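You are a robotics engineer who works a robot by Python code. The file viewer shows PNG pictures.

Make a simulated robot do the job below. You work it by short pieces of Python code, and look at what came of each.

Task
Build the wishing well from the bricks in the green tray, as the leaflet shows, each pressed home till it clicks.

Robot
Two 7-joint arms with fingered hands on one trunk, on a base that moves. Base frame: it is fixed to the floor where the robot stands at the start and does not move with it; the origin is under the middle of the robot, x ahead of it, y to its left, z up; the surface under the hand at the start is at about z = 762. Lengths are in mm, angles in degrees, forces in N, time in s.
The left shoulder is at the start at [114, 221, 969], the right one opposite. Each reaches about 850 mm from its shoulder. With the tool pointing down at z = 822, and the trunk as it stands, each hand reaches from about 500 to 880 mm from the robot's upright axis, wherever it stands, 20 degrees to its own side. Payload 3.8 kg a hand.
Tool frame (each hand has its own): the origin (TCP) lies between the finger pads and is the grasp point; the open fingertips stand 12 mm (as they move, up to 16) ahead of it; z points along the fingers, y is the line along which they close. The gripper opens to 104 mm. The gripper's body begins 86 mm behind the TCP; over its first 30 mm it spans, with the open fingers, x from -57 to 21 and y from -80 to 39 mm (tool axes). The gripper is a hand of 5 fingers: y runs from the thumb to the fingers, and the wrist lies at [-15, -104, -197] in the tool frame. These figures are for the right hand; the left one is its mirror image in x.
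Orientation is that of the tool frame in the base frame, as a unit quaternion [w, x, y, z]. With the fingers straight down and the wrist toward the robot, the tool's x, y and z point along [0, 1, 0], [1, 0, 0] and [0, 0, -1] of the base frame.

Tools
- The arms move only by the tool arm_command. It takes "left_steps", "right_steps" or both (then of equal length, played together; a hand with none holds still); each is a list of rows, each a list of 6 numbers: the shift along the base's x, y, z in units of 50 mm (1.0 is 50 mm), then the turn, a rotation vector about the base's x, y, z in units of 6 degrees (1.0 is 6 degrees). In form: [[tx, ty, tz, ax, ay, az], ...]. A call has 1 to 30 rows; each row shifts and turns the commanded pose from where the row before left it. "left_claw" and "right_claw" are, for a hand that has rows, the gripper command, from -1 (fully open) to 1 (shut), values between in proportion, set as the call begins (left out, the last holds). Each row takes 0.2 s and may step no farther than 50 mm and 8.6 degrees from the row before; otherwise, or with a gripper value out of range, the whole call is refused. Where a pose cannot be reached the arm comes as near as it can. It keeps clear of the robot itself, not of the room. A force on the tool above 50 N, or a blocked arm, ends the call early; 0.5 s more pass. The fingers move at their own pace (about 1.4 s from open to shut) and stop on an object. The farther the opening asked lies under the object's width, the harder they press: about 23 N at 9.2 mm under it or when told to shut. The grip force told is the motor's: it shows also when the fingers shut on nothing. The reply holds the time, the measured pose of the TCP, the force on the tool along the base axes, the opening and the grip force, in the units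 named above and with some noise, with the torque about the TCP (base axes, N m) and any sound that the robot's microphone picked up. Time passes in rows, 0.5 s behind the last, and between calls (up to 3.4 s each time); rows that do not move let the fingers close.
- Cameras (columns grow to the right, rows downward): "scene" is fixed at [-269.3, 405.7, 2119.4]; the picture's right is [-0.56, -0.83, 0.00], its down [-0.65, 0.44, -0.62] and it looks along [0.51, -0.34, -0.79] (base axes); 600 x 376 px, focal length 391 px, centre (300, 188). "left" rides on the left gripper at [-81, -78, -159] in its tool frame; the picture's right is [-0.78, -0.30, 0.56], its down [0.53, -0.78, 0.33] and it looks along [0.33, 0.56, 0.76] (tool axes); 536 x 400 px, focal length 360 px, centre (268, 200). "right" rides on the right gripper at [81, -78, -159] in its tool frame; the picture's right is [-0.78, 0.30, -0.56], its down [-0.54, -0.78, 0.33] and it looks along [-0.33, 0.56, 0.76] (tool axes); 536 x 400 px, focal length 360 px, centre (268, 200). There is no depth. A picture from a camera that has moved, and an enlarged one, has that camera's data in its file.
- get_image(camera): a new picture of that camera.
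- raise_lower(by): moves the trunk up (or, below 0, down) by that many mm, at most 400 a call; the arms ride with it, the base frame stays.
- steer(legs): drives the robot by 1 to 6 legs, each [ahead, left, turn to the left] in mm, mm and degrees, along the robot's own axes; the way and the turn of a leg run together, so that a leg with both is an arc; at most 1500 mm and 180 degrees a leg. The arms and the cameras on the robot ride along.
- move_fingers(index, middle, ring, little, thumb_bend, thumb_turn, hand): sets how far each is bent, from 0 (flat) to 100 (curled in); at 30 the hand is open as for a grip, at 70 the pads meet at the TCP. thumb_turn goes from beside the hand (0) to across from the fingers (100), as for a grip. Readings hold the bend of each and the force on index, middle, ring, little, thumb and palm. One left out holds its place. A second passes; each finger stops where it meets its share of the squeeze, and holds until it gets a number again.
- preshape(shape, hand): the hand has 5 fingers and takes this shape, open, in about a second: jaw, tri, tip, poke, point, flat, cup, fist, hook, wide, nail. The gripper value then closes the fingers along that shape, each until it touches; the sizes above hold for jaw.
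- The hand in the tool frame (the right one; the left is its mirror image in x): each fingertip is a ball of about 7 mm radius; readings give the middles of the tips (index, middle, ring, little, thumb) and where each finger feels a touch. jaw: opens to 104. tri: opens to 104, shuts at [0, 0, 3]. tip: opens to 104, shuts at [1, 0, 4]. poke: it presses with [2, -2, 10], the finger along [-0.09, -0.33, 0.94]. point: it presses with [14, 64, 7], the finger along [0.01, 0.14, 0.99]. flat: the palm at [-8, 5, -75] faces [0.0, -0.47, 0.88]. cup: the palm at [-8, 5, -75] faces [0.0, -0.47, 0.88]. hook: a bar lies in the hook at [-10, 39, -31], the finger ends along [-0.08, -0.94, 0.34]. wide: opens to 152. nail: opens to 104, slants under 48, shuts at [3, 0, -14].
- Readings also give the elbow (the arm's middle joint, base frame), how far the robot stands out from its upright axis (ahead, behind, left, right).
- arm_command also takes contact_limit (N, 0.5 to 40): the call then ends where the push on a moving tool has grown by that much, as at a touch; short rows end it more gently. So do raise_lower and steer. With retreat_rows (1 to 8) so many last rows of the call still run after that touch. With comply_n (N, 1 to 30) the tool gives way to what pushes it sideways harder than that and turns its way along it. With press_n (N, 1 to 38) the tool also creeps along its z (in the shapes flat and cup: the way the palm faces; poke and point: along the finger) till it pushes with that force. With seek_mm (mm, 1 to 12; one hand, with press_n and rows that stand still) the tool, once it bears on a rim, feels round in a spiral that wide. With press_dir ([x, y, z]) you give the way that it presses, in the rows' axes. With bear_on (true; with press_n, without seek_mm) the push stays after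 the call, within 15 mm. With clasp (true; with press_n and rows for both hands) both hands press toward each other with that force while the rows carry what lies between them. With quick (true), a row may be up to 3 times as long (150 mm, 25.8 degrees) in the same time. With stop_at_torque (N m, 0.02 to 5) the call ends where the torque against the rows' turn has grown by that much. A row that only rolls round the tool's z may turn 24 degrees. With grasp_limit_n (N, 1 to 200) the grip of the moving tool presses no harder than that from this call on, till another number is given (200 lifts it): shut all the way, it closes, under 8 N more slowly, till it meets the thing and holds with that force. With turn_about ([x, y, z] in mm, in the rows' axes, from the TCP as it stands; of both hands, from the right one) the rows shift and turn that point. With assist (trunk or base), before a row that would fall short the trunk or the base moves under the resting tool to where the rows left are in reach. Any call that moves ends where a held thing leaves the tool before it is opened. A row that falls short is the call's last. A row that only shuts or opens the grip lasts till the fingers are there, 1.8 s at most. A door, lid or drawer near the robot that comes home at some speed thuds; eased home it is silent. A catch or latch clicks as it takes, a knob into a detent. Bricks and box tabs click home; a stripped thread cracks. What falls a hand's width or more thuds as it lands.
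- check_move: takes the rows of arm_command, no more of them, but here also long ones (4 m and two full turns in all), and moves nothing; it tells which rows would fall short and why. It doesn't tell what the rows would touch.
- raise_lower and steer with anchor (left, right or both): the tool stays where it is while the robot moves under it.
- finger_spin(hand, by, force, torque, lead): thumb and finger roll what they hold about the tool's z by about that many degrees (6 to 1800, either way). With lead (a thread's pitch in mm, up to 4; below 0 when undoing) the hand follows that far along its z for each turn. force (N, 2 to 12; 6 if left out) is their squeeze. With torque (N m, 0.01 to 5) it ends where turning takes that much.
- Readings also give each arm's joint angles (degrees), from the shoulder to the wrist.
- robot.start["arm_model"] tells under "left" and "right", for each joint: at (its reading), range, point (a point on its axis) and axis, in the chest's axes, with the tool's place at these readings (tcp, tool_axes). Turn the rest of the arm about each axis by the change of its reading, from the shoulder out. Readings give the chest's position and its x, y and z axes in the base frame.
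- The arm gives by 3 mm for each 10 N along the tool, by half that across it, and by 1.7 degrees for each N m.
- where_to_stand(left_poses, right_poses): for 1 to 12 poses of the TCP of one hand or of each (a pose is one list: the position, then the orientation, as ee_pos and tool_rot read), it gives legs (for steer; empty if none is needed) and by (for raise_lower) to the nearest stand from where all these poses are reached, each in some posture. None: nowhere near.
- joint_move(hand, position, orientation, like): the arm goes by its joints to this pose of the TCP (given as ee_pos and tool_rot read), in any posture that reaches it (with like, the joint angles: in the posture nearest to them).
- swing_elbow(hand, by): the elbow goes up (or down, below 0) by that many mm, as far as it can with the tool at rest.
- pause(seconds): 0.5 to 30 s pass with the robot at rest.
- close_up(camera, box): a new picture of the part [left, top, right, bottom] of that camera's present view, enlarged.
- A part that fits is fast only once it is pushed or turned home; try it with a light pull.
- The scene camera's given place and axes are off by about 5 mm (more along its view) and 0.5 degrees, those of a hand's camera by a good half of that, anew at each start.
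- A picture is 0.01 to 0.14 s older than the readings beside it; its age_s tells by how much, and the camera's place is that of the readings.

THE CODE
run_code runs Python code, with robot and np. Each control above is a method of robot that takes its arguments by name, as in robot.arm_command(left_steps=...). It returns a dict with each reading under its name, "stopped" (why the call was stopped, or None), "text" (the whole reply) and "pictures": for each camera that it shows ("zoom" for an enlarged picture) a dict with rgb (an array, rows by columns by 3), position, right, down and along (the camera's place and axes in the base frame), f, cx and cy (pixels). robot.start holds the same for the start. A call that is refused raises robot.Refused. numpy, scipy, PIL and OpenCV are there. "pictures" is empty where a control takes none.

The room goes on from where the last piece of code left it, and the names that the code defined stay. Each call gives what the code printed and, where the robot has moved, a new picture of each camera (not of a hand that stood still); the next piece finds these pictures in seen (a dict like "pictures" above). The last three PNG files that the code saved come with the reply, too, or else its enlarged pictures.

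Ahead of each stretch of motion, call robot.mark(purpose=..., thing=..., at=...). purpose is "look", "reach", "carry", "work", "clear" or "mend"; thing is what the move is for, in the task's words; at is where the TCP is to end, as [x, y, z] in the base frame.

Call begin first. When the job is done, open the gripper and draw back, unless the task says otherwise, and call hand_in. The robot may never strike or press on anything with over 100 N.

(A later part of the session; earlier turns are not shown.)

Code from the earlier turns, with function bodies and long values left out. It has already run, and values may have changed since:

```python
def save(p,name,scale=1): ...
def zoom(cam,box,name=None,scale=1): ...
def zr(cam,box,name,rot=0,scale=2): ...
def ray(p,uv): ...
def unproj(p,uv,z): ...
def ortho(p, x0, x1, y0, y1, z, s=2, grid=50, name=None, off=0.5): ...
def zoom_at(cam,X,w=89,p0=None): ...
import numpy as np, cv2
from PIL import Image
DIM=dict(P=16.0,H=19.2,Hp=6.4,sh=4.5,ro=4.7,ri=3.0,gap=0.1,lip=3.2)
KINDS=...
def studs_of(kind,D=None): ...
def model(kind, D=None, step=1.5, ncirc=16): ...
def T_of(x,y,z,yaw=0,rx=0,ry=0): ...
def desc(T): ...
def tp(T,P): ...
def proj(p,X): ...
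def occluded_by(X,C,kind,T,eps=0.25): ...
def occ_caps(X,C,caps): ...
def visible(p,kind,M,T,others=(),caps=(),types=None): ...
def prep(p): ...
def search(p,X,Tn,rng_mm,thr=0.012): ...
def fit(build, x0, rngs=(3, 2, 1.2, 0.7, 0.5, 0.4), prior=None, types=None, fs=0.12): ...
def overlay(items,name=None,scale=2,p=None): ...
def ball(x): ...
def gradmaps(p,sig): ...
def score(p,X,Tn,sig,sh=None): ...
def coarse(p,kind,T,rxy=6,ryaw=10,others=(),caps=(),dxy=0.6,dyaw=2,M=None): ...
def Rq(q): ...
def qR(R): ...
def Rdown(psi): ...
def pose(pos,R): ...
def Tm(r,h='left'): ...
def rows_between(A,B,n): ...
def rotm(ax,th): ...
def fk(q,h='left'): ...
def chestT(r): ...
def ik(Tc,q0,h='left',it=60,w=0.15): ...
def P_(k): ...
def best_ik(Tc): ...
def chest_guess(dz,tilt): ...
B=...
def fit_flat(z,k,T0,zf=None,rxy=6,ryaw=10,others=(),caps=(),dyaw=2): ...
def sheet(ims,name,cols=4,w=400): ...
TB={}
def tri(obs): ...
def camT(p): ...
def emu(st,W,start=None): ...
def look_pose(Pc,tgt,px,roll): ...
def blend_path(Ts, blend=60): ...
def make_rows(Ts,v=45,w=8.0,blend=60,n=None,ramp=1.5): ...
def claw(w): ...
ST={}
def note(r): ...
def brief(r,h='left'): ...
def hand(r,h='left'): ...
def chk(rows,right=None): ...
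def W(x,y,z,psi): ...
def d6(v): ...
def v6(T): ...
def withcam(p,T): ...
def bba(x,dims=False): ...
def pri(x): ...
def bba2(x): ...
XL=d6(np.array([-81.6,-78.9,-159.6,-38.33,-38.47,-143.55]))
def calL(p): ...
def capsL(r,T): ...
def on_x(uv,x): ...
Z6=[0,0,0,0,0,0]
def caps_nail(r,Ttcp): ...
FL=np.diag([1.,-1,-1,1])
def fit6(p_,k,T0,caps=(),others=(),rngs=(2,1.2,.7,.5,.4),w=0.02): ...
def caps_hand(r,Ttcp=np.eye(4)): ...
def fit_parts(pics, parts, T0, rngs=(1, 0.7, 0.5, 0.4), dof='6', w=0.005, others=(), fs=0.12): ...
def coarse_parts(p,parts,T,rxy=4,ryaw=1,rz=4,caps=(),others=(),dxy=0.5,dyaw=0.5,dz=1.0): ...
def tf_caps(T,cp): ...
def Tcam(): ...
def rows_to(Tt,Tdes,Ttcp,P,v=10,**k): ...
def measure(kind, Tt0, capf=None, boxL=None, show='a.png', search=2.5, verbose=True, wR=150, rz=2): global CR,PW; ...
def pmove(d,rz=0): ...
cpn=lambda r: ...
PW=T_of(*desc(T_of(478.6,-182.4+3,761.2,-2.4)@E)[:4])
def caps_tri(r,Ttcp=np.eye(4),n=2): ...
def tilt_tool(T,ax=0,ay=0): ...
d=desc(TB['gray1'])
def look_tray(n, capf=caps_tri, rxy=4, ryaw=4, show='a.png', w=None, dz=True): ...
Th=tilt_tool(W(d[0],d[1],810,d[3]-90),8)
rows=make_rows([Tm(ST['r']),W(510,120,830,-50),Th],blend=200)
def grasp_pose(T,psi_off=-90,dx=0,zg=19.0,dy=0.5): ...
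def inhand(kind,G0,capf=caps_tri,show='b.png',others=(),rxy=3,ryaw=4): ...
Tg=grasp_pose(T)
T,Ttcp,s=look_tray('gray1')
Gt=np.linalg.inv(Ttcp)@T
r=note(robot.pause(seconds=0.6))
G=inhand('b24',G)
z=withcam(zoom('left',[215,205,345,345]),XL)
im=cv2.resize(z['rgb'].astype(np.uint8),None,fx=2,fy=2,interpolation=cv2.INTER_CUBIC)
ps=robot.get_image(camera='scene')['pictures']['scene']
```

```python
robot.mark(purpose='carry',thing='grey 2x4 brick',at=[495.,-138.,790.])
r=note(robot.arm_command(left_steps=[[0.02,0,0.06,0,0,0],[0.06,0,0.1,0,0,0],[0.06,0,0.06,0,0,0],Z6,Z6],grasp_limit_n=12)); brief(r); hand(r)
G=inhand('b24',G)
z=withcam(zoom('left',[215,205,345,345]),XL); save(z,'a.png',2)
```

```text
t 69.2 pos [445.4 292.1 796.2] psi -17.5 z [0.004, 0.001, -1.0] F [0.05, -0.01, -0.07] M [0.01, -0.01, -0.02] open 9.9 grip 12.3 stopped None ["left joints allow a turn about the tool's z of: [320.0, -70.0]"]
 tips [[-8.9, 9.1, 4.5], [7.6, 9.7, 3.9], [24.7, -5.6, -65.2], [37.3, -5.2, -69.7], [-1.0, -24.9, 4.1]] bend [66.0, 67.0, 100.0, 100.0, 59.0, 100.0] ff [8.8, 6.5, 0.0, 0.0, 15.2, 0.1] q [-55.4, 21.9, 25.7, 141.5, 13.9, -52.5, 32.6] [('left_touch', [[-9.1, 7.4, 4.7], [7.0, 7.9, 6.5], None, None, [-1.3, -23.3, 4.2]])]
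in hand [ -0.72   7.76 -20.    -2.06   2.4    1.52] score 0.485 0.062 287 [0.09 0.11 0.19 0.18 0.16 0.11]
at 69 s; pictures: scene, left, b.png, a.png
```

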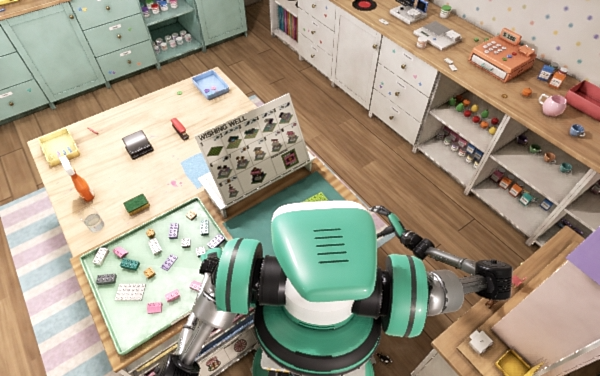

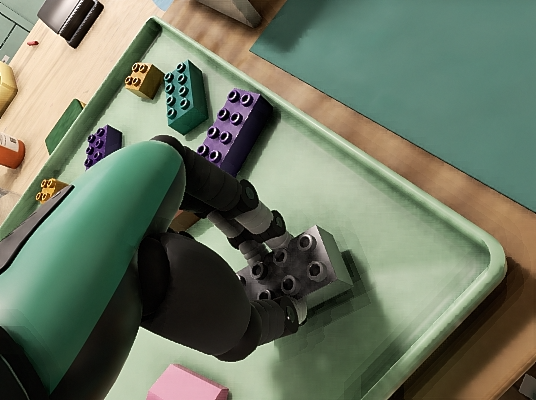

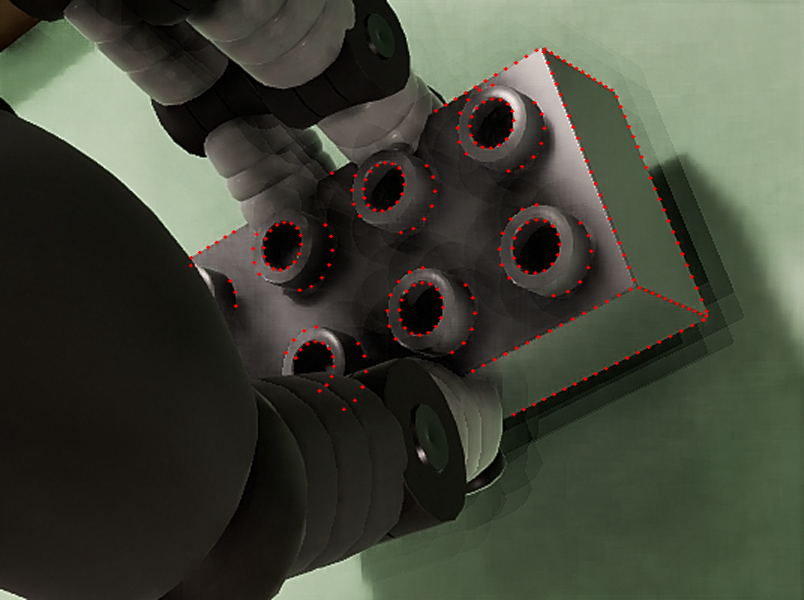

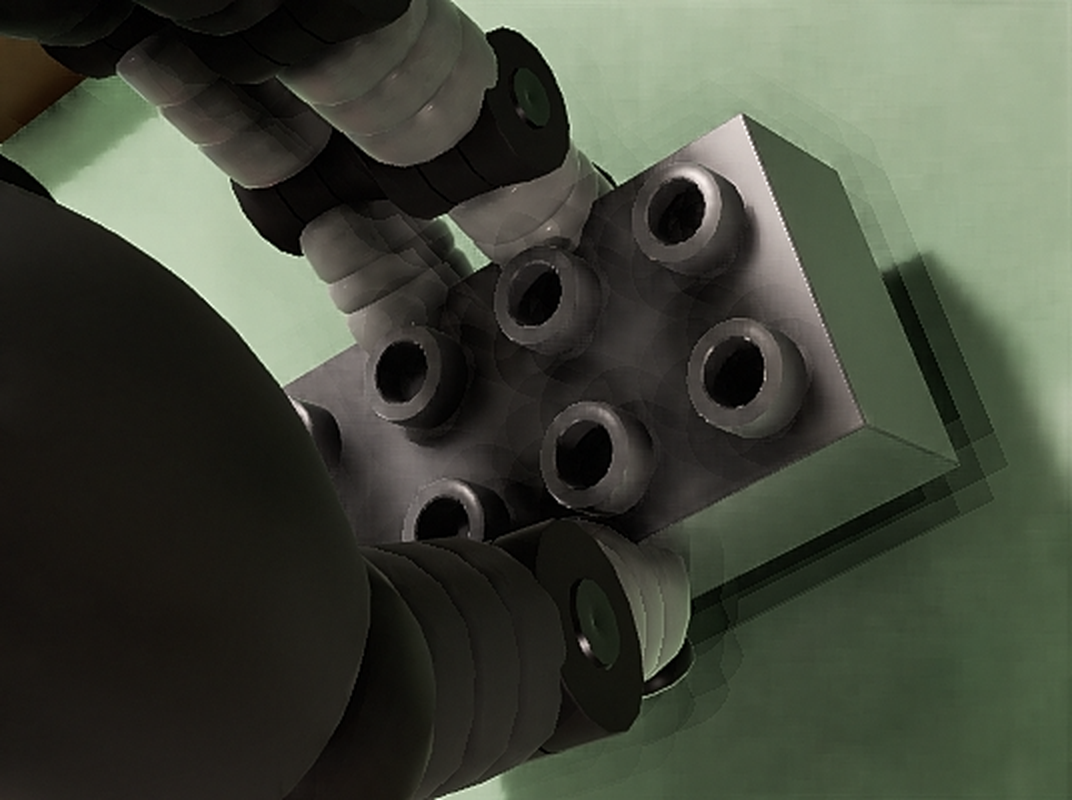

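```python
PP=DIM['P']; H1=6.35; HB=19.1
def slot(u0,u1,v0,v1,z,yaw): return T_of(((v0+v1)/2-3.5)*PP,-((u0+u1)/2-3.5)*PP,z,yaw)
def psi_of(T): return np.degrees(np.arctan2(T[1,1],T[0,1]))
def choose(Tslot,G,psi,syms=(0,180)):
    c=[Tslot@T_of(0,0,0,a) for a in syms]
    return min(c,key=lambda S:abs((psi_of(PW@S@np.linalg.inv(G))-psi+180)%360-180))
def go(Ts,claw_=None,**k):
    kw={a:k.pop(a) for a in list(k) if a in('contact_limit','grasp_limit_n')}
    rows=make_rows(Ts,**k); t=chk(rows[:30])
    if 'fall short' in t: print('NOT MOVED',t); return None
    if claw_ is not None: kw['left_claw']=claw_
    r=note(robot.arm_command(left_steps=rows,**kw)); brief(r); return r
S=choose(slot(1,2,3,6,H1,0),G,-90); Tdes=T_of(0,0,11)@S
Th=PW@Tdes@np.linalg.inv(G); print(Th[:3,3],psi_of(Th))
robot.mark(purpose='carry',thing='grey 2x4 brick',at=[float(v) for v in (PW@S@np.linalg.inv(G))[:3,3]])
Tc=Tm(ST['r']); up=Th.copy(); up[2,3]+=30
r=go([Tc,W(490,275,828,-22),W(505,80,832,-60),up,Th],blend=[25,200,25],v=42)
hand(r)
G=inhand('b24',G,show=None)
Tt,P,Ttcp=measure('b24',np.linalg.inv(PW)@Tcam()@G,capf=caps_tri); print('target',desc(S))
```

```text
[ 496.75 -145.65  798.74] -88.89081876305256
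t 72.5 pos [ 499.6 -146.1  795.4] psi -89.0 z [0.028, -0.038, -0.999] F [0.5, -0.1, -0.1] M [-0.05, -0.03, 0.01] open 9.9 grip 12.1 stopped None ["left joints allow a turn about the tool's z of: [60.0, -150.0]"]
 tips [[-8.9, 9.1, 4.5], [7.6, 9.7, 3.9], [25.0, -5.6, -65.8], [37.3, -5.2, -69.7], [-3.2, -25.6, 3.5]] bend [66.0, 68.0, 100.0, 100.0, 59.0, 99.0] ff [9.0, 6.0, 0.1, 0.1, 15.2, 0.1] q [39.2, 22.3, -38.8, 79.5, 48.8, -58.0, -21.6] [('left_touch', [[-8.8, 7.8, 4.8], [6.1, 8.4, 7.1], None, None, [-3.1, -23.7, 4.3]])]
in hand [ -1.86   8.16 -20.07   1.77   2.03   1.15] score 0.552 0.058 284 [0.09 0.13 0.2  0.2  0.15 0.11]
plate world [ 480.19 -169.68  761.34   -0.84    0.08   -0.1 ] 0.492 0.09 1346
right cam change [ 0.05 -0.2  -0.01  0.04 -0.01  0.01] 0.507 0.103 1839
piece left only [17.63 32.05 13.86  3.7   0.01 -0.43] 0.548 0.059 | stereo [17.62 31.95 13.82  3.6  -0.17 -0.32] 0.074 [0.03 0.04 0.03 0.12 0.06 0.07]
target [15.94 31.87  6.35  0.    0.    0.  ]
at 72 s; pictures: scene, left, a.png
```

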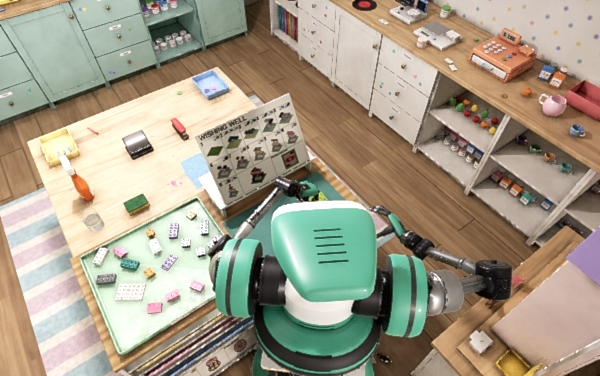

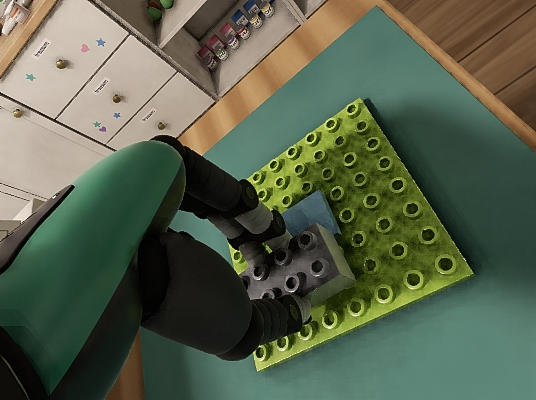

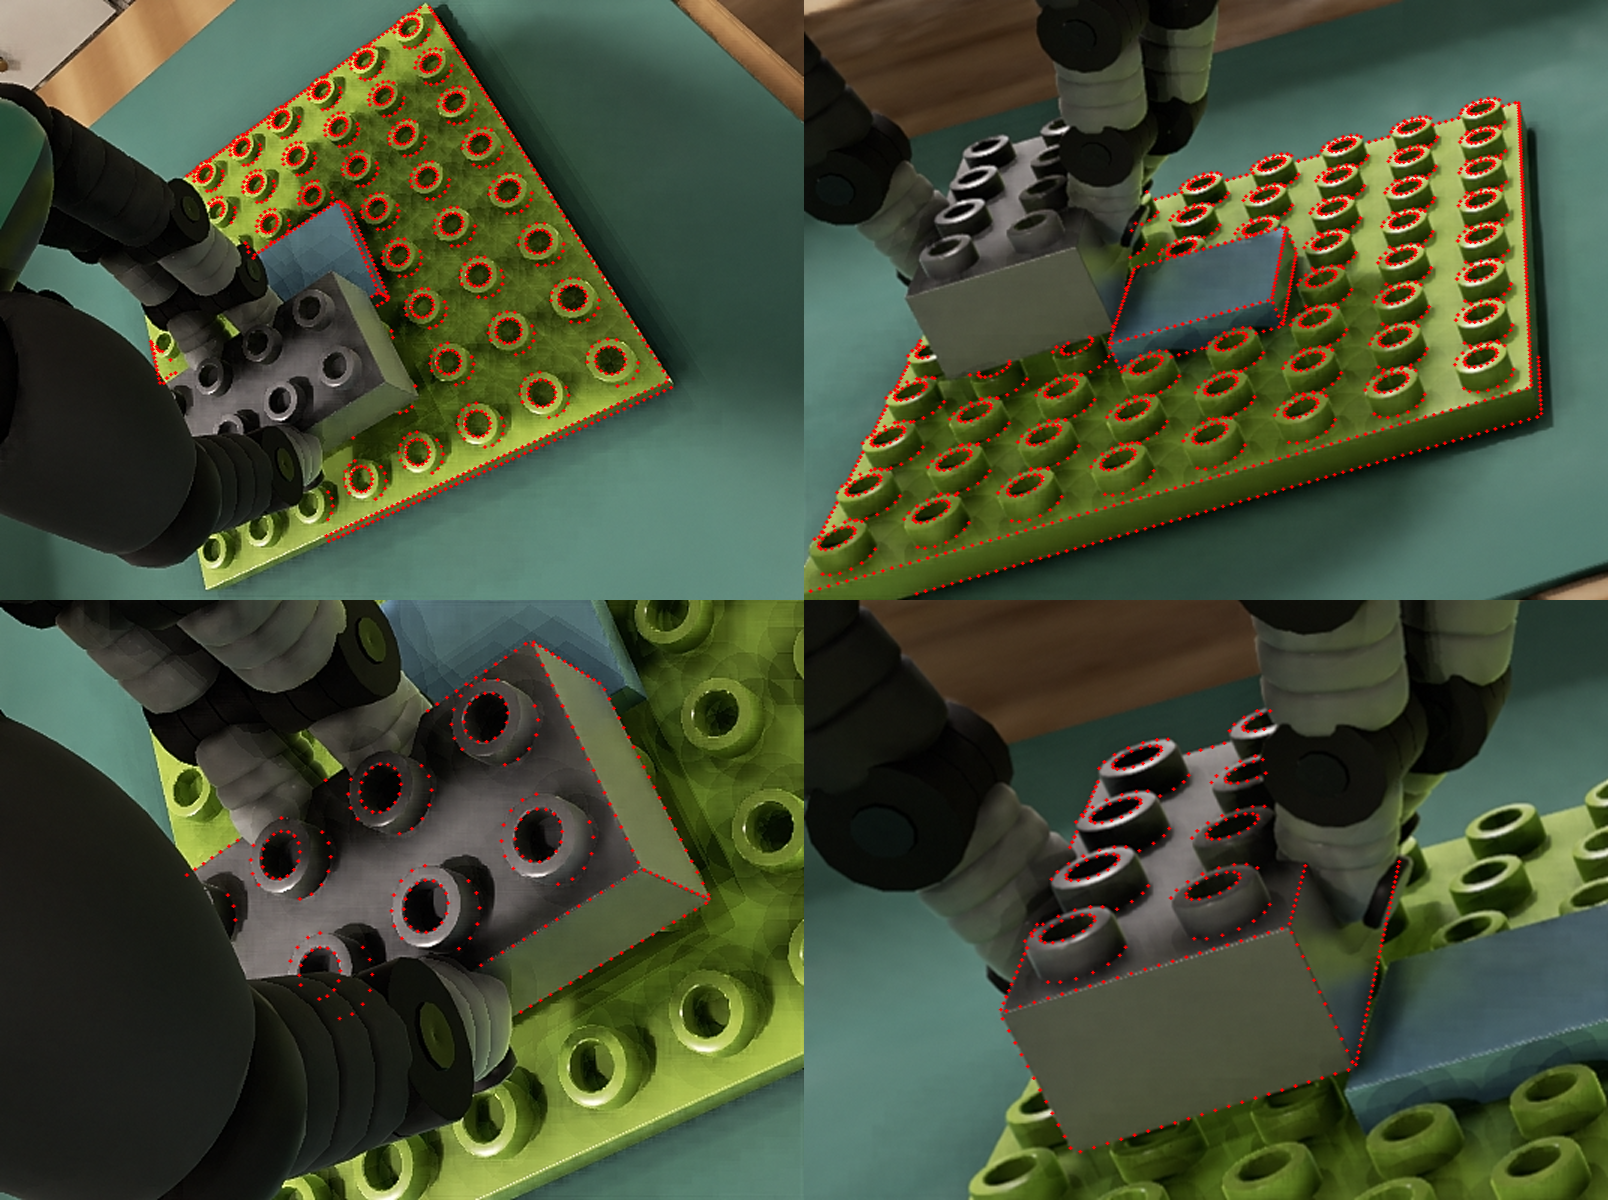

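```python
Tdes=T_of(0,0,5)@S
rows,Tn=rows_to(Tt,Tdes,Ttcp,P,v=3,w=2)
r=note(robot.arm_command(left_steps=rows,contact_limit=5)); brief(r); hand(r)
Tt,P,Ttcp=measure('b24',Tdes,capf=caps_tri); print('target',desc(S))
```

```text
t 73.2 pos [ 496.3 -147.6  794.2] psi -92.4 z [0.019, -0.036, -0.999] F [0.5, -0.6, 0.7] M [-0.03, 0.0, -0.02] open 9.9 grip 11.5 stopped None ["left joints allow a turn about the tool's z of: [60.0, -150.0]"]
 tips [[-8.9, 9.1, 4.5], [7.6, 9.7, 3.9], [25.0, -5.6, -65.8], [37.3, -5.2, -69.7], [-3.2, -25.6, 3.5]] bend [66.0, 68.0, 100.0, 100.0, 59.0, 99.0] ff [9.2, 6.4, 0.1, 0.0, 15.2, 0.1] q [40.2, 22.0, -39.1, 77.8, 52.2, -58.6, -26.3] [('left_touch', [[-8.8, 8.4, 4.5], [5.6, 8.6, 7.0], None, None, [-2.4, -23.3, 4.5]])]
plate world [ 478.69 -171.69  761.35   -1.1     0.19    0.13] 0.494 0.091 1291
right cam change [ 0.01  0.23 -0.06 -0.03  0.02 -0.01] 0.495 0.103 1789
piece left only [14.94 30.7  12.58  0.57 -0.18  0.02] 0.572 0.054 | stereo [14.91 30.66 12.6   0.53 -0.35  0.09] 0.072 [0.03 0.04 0.03 0.12 0.06 0.06]
target [15.94 31.87  6.35  0.    0.    0.  ]
at 73 s; pictures: scene, left, a.png
```

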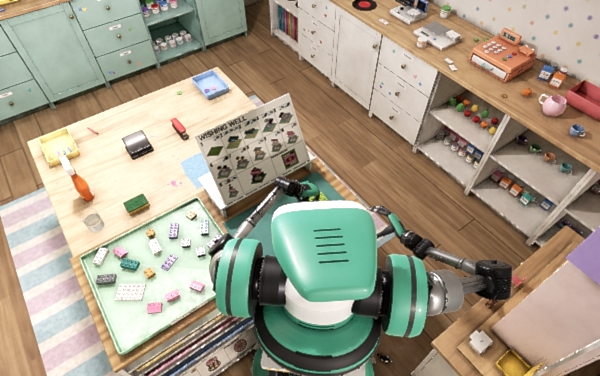

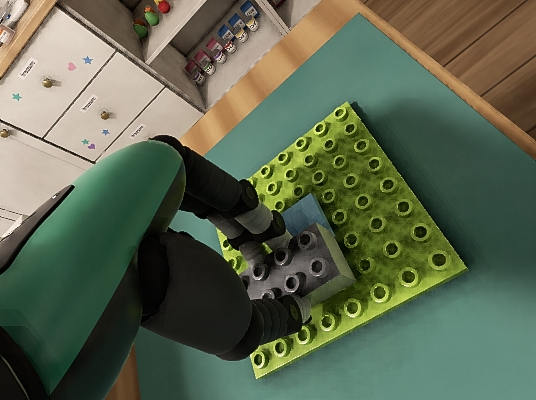

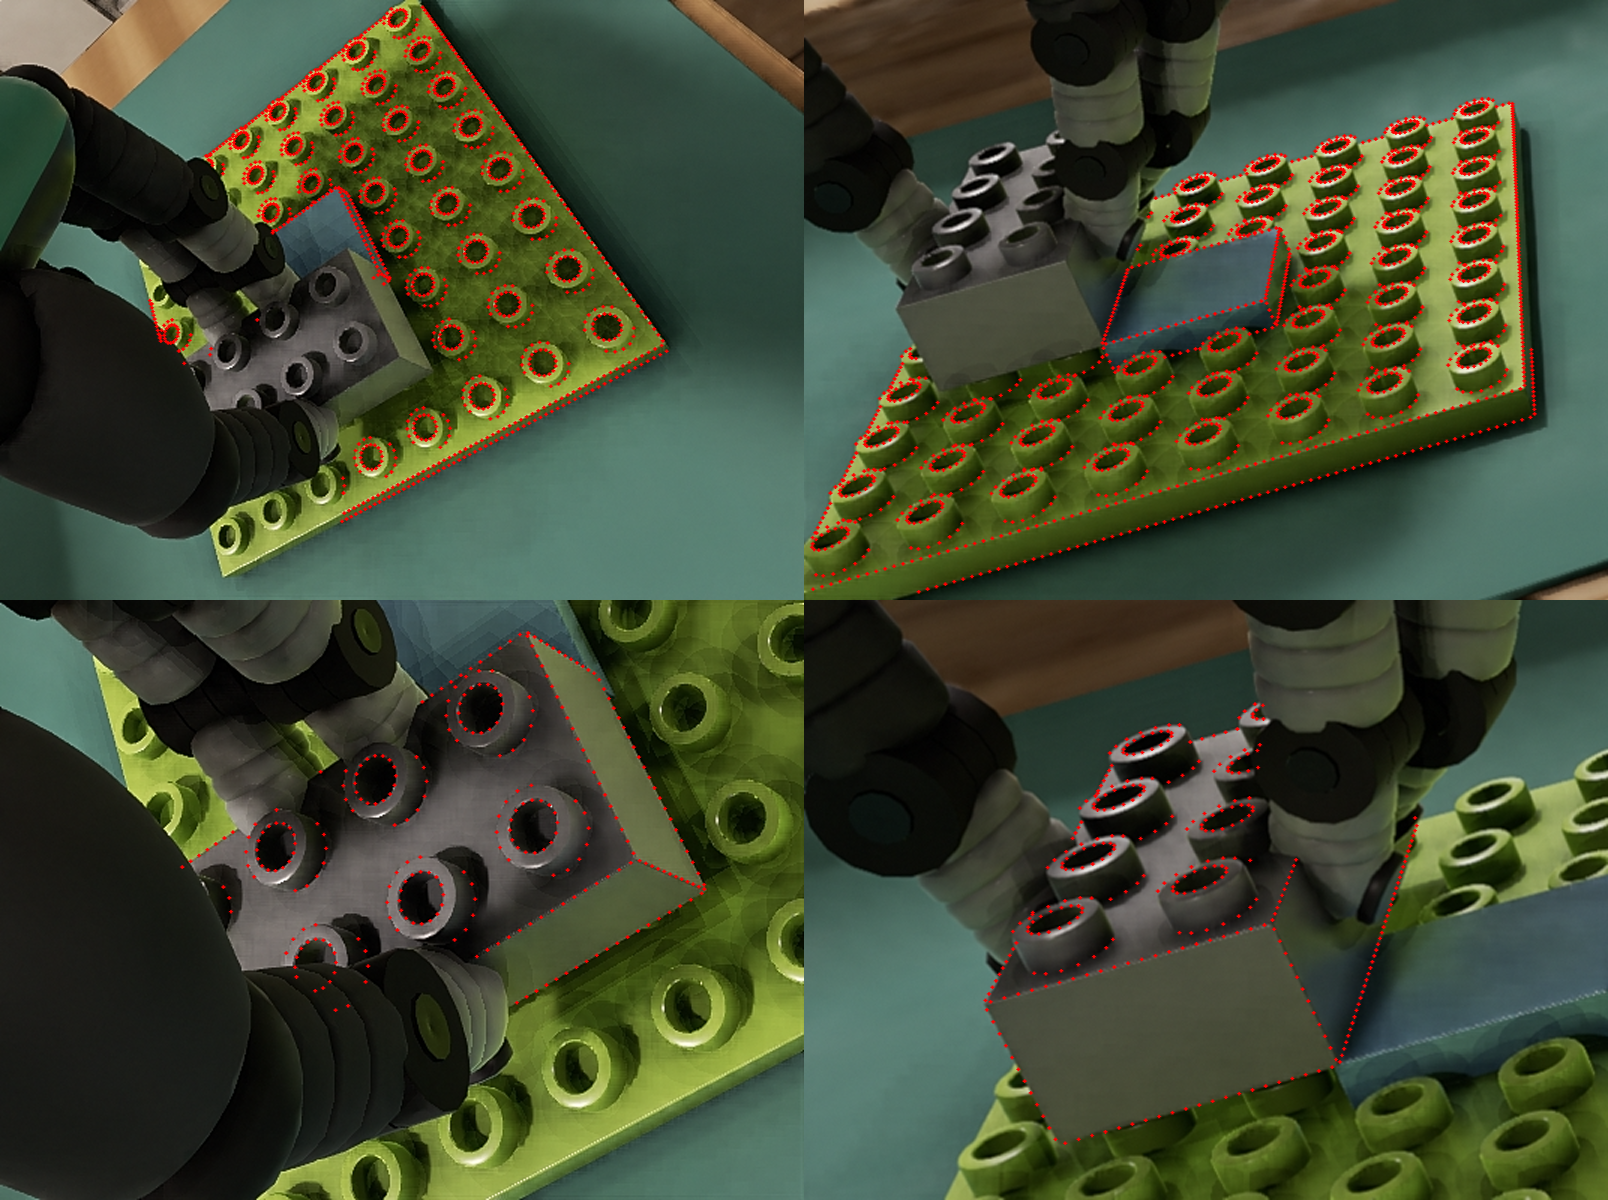

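```python
r=note(robot.arm_command(left_steps=[pmove([1.0,1.2,0.2],-0.4),Z6])); brief(r)
Tt,P,Ttcp=measure('b24',T_of(0,0,6)@S,capf=caps_tri,show=None); print('target',desc(S))
```

```text
t 73.8 pos [ 497.1 -146.7  793.5] psi -93.0 z [0.019, -0.037, -0.999] F [-0.2, -0.5, -0.4] M [0.01, 0.03, 0.0] open 9.9 grip 11.9 stopped None ["left joints allow a turn about the tool's z of: [60.0, -150.0]"]
plate world [ 479.52 -171.    760.8    -0.85    0.2     0.03] 0.471 0.088 1294
right cam change [-0.01 -0.04  0.08 -0.01 -0.   -0.01] 0.52 0.103 1809
piece left only [15.56 31.76 12.04 -0.22  0.03 -0.16] 0.535 0.057 | stereo [15.5  31.75 12.14 -0.27 -0.12 -0.07] 0.072 [0.03 0.04 0.03 0.12 0.06 0.06]
target [15.94 31.87  6.35  0.    0.    0.  ]
at 74 s; pictures: scene, 405_zoom.png, 406_zoom.png, 407_zoom.png
```

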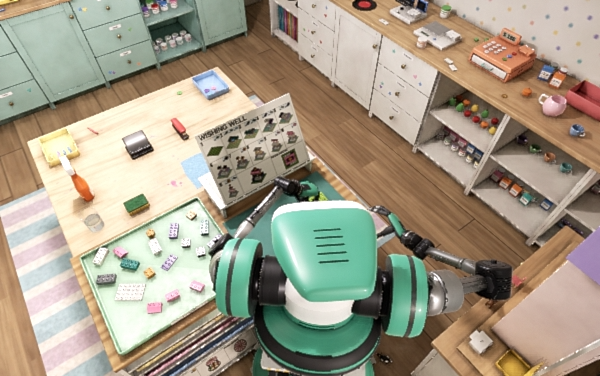

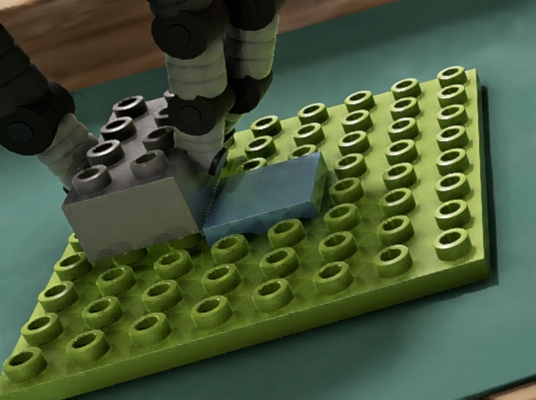

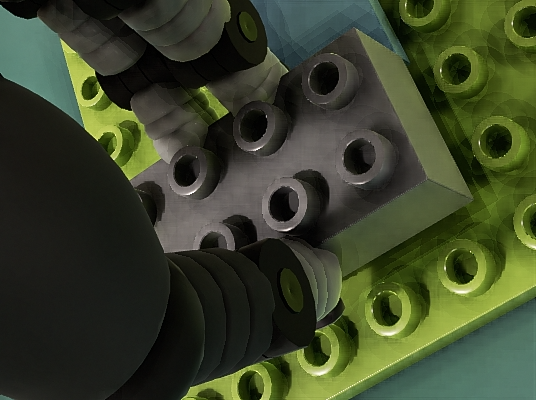

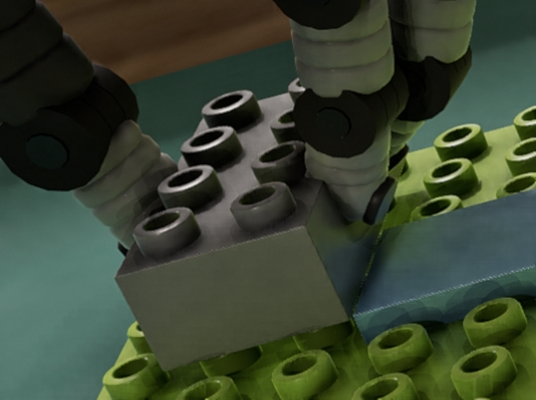

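```python
robot.mark(purpose='work',thing='grey 2x4 brick, press till it clicks',at=[497.5,-146.5,787.])
r=note(robot.arm_command(left_steps=[pmove([0.35,0.15,-1])]+[pmove([0,0,-1.2])]*3,contact_limit=5)); brief(r)
Tt,P,Ttcp=measure('b24',T_of(0,0,3)@S,capf=caps_tri,show='a.png')
e=desc(np.linalg.inv(S)@Tt); print('err',e)
if e[2]<3.7 and np.hypot(e[0],e[1])<0.7:
    r=note(robot.arm_command(left_steps=[Z6]*7,press_n=24,press_dir=[0,0,-1])); brief(r); hand(r)
    Tt,P,Ttcp=measure('b24',T_of(0,0,1)@S,capf=caps_tri,show='b.png'); print('err',desc(np.linalg.inv(S)@Tt))
```

```text
t 74.9 pos [ 496.3 -146.8  792.4] psi -92.9 z [0.021, -0.039, -0.999] F [0.6, 0.7, 3.0] M [0.01, -0.02, -0.01] open 10.2 grip 12.3 stopped None ["left joints allow a turn about the tool's z of: [60.0, -150.0]"]
plate world [ 479.73 -169.85  761.26   -0.94    0.17   -0.06] 0.478 0.09 1283
right cam change [ 0.3  -0.08 -0.39  0.03  0.01 -0.01] 0.518 0.103 1788
piece left only [15.1  32.06 10.29 -0.16  0.13 -0.14] 0.531 0.057 | stereo [15.04 32.1  10.42 -0.17  0.04 -0.08] 0.072 [0.03 0.04 0.03 0.12 0.06 0.06]
err [-0.9   0.23  4.07 -0.17  0.04 -0.08]
at 75 s; pictures: scene, a.png
```

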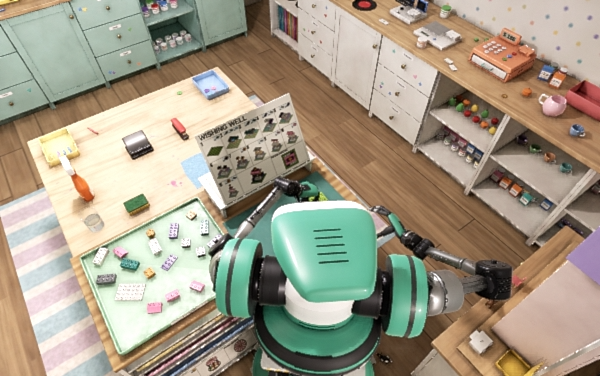

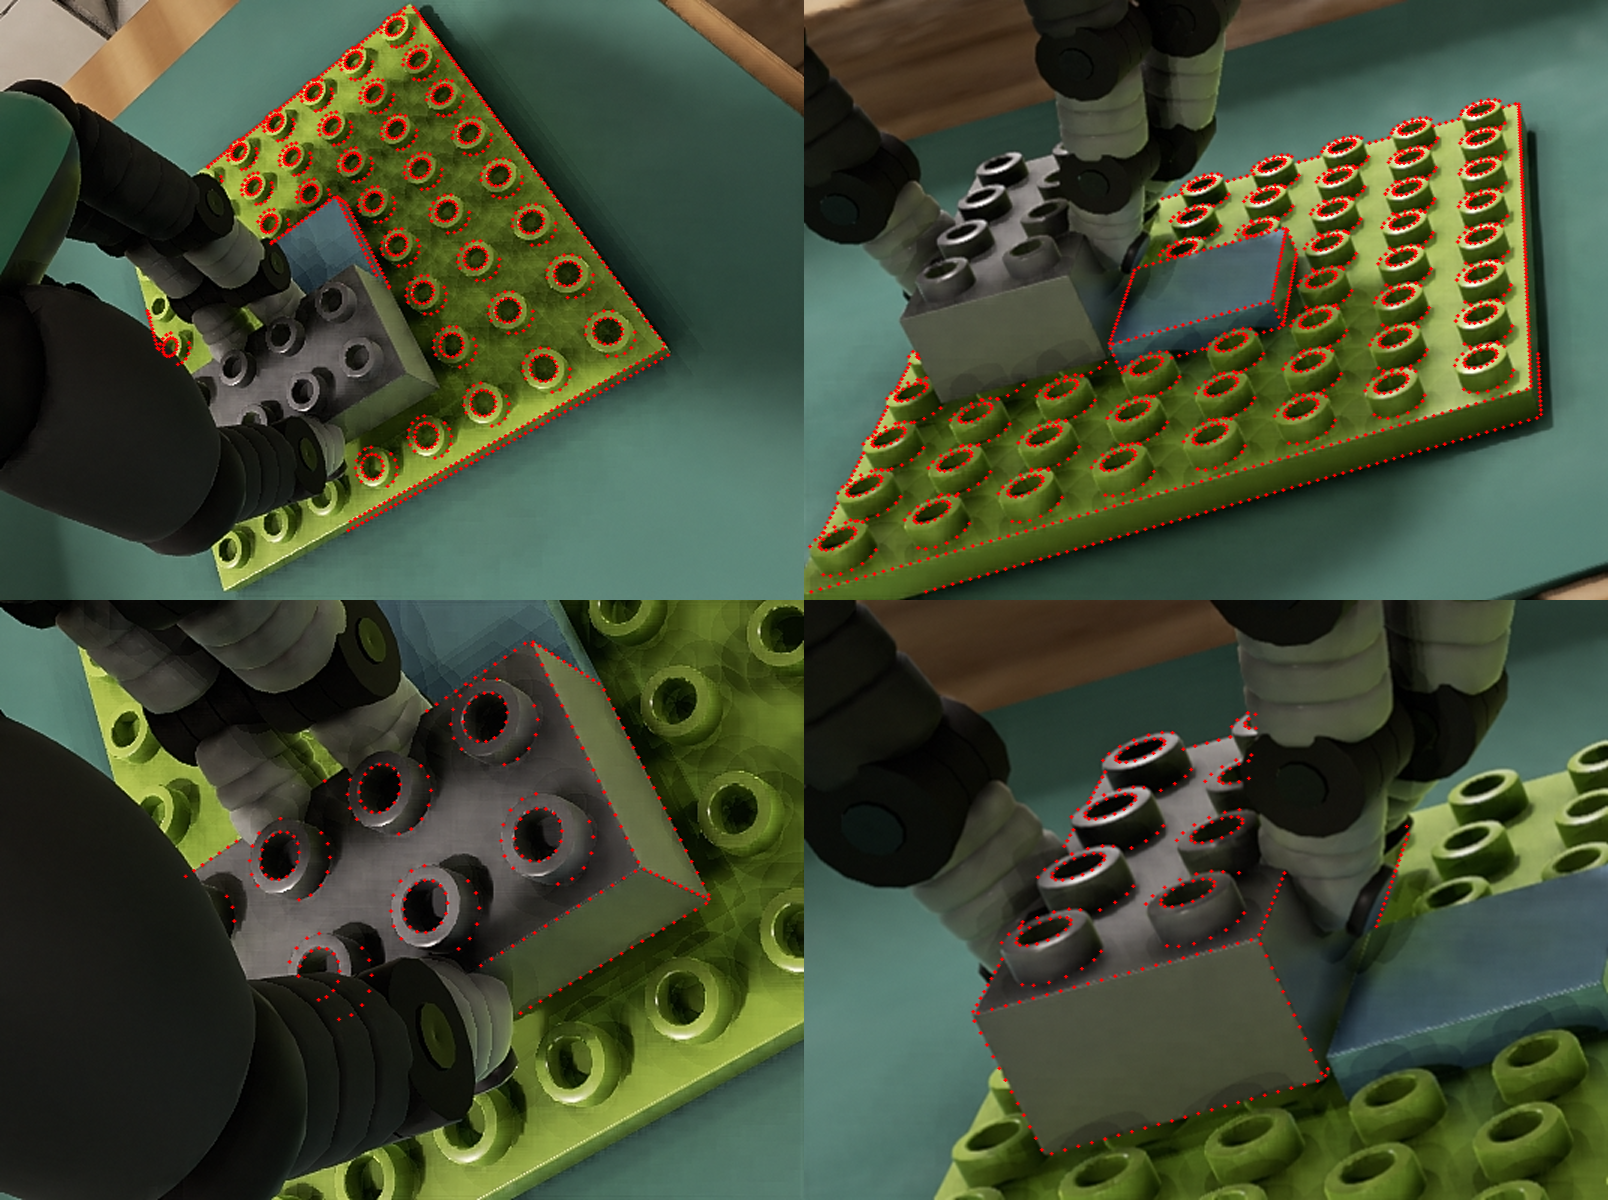

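```python
r=note(robot.arm_command(left_steps=[pmove([0.5,-0.1,0])]*2+[Z6]*2,press_n=4,press_dir=[0,0,-1])); brief(r)
Tt,P,Ttcp=measure('b24',T_of(0,0,3)@S,capf=caps_tri,show='a.png')
e=desc(np.linalg.inv(S)@Tt); print('err',e)
if e[2]<3.8 and np.hypot(e[0],e[1])<0.7:
    r=note(robot.arm_command(left_steps=[Z6]*7,press_n=24,press_dir=[0,0,-1])); brief(r); hand(r)
    Tt,P,Ttcp=measure('b24',T_of(0,0,1)@S,capf=caps_tri,show='a.png'); print('err',desc(np.linalg.inv(S)@Tt))
```

```text
t 75.9 pos [ 497.  -146.5  793.1] psi -92.8 z [0.019, -0.038, -0.999] F [-1.68, 1.03, 3.05] M [0.03, 0.03, 0.0] open 10.8 grip 11.8 stopped None ["left joints allow a turn about the tool's z of: [60.0, -150.0]"]
plate world [ 479.52 -169.58  760.95   -0.93    0.11   -0.03] 0.487 0.088 1298
right cam change [-0.59  0.08  0.06 -0.01  0.02 -0.03] 0.517 0.102 1793
piece left only [16.01 31.8   9.6  -0.    0.57  0.06] 0.511 0.057 | stereo [15.94 31.84  9.73 -0.01  0.44  0.13] 0.069 [0.03 0.04 0.03 0.12 0.06 0.06]
err [ 0.   -0.03  3.38 -0.01  0.44  0.13]
t 77.5 pos [ 496.  -147.8  788.1] psi -92.7 z [0.019, -0.046, -0.999] F [-2.12, 2.35, 17.38] M [0.19, 0.14, 0.03] open 11.6 grip 11.9 stopped None ["left joints allow a turn about the tool's z of: [50.0, -140.0]"]
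 tips [[-9.3, 7.5, 4.9], [8.2, 8.3, 3.3], [25.0, -5.6, -65.8], [37.3, -5.2, -69.7], [-2.0, -27.7, 3.8]] bend [68.0, 70.0, 100.0, 100.0, 57.0, 100.0] ff [19.2, 4.9, 0.0, 0.0, 18.4, 0.0] q [40.0, 21.4, -39.1, 75.7, 53.1, -57.1, -28.4] [('left_touch', [[-8.9, 8.3, 8.3], [5.6, 5.8, 7.1], None, None, [-2.2, -25.0, 3.9]])]
plate world [ 478.83 -171.02  761.41   -0.8     0.1    -0.12] 0.481 0.089 1264
right cam change [ 1.29 -1.13 -1.18  0.08  0.1  -0.02] 0.507 0.104 1761
piece left only [16.02 31.75  6.7   0.    0.03 -0.32] 0.486 0.056 | stereo [15.91 31.84  6.92 -0.02 -0.06 -0.2 ] 0.07 [0.04 0.05 0.03 0.12 0.06 0.07]
err [-0.03 -0.04  0.57 -0.02 -0.06 -0.2 ]
at 78 s; pictures: scene, left, a.png
```

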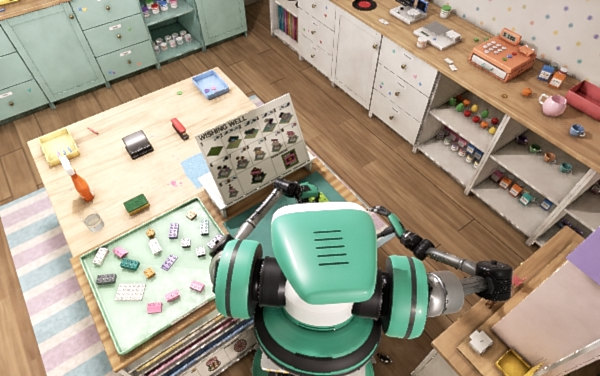

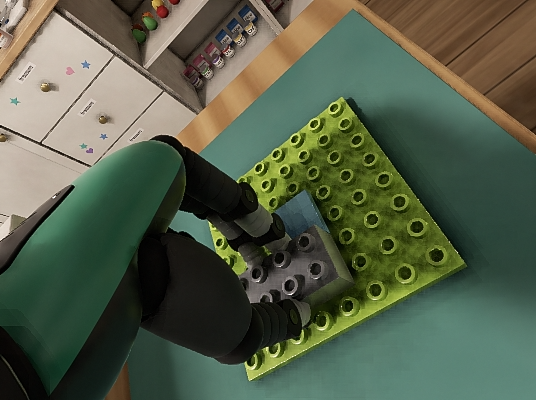

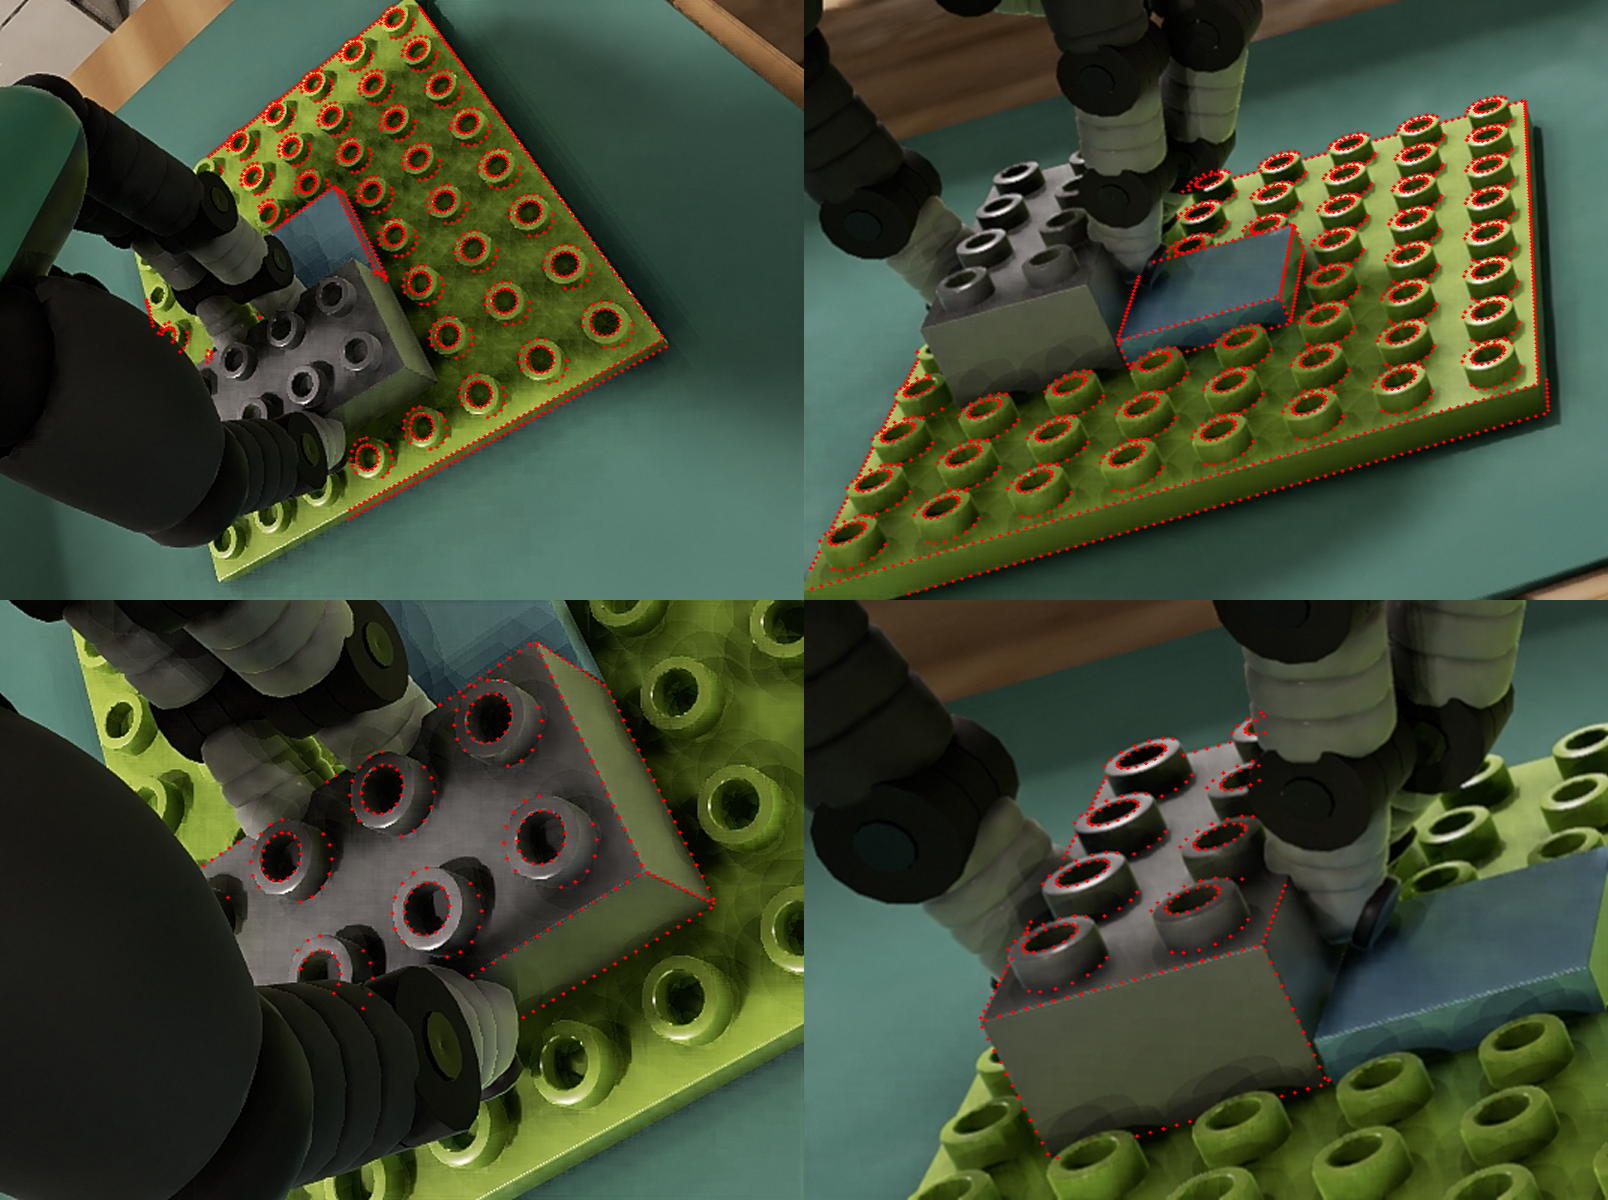

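```python
r=note(robot.arm_command(left_steps=[Z6]*7,press_n=32,press_dir=[0,0,-1])); brief(r); hand(r); print(r['left_ft_force'])
Tt,P,Ttcp=measure('b24',T_of(0,0,0.3)@S,capf=caps_tri,show='a.png'); print('err',desc(np.linalg.inv(S)@Tt))
```

```text
t 79.1 pos [ 496.6 -147.9  786.3] psi -92.8 z [0.019, -0.052, -0.998] F [-3.11, 5.41, 29.99] M [0.12, 0.2, 0.06] open 11.6 grip 11.8 stopped None ["left joints allow a turn about the tool's z of: [50.0, -140.0]"]
 tips [[-8.7, 6.9, 5.2], [8.2, 8.3, 3.3], [25.0, -5.6, -65.8], [37.3, -5.2, -69.7], [-2.0, -27.7, 3.8]] bend [69.0, 70.0, 100.0, 100.0, 57.0, 100.0] ff [25.6, 4.4, 0.0, 0.0, 20.4, 0.0] q [40.0, 21.2, -39.0, 75.3, 53.4, -56.7, -28.9] [('left_touch', [[-8.6, 8.5, 9.9], [6.1, 4.5, 7.1], None, None, [-1.9, -25.8, 4.4]])]
[-3.6, 5.5, 32.4]
plate world [ 478.91 -171.48  761.36   -0.87    0.02    0.04] 0.487 0.088 1269
right cam change [ 0.64 -0.56 -0.9   0.04  0.07 -0.02] 0.534 0.103 1749
piece left only [16.04 31.71  6.53 -0.03 -0.64 -0.32] 0.507 0.057 | stereo [15.95 31.78  6.74 -0.04 -0.75 -0.24] 0.069 [0.04 0.05 0.03 0.12 0.06 0.07]
err [ 0.01 -0.09  0.39 -0.04 -0.75 -0.24]
at 79 s; pictures: scene, a.png
```

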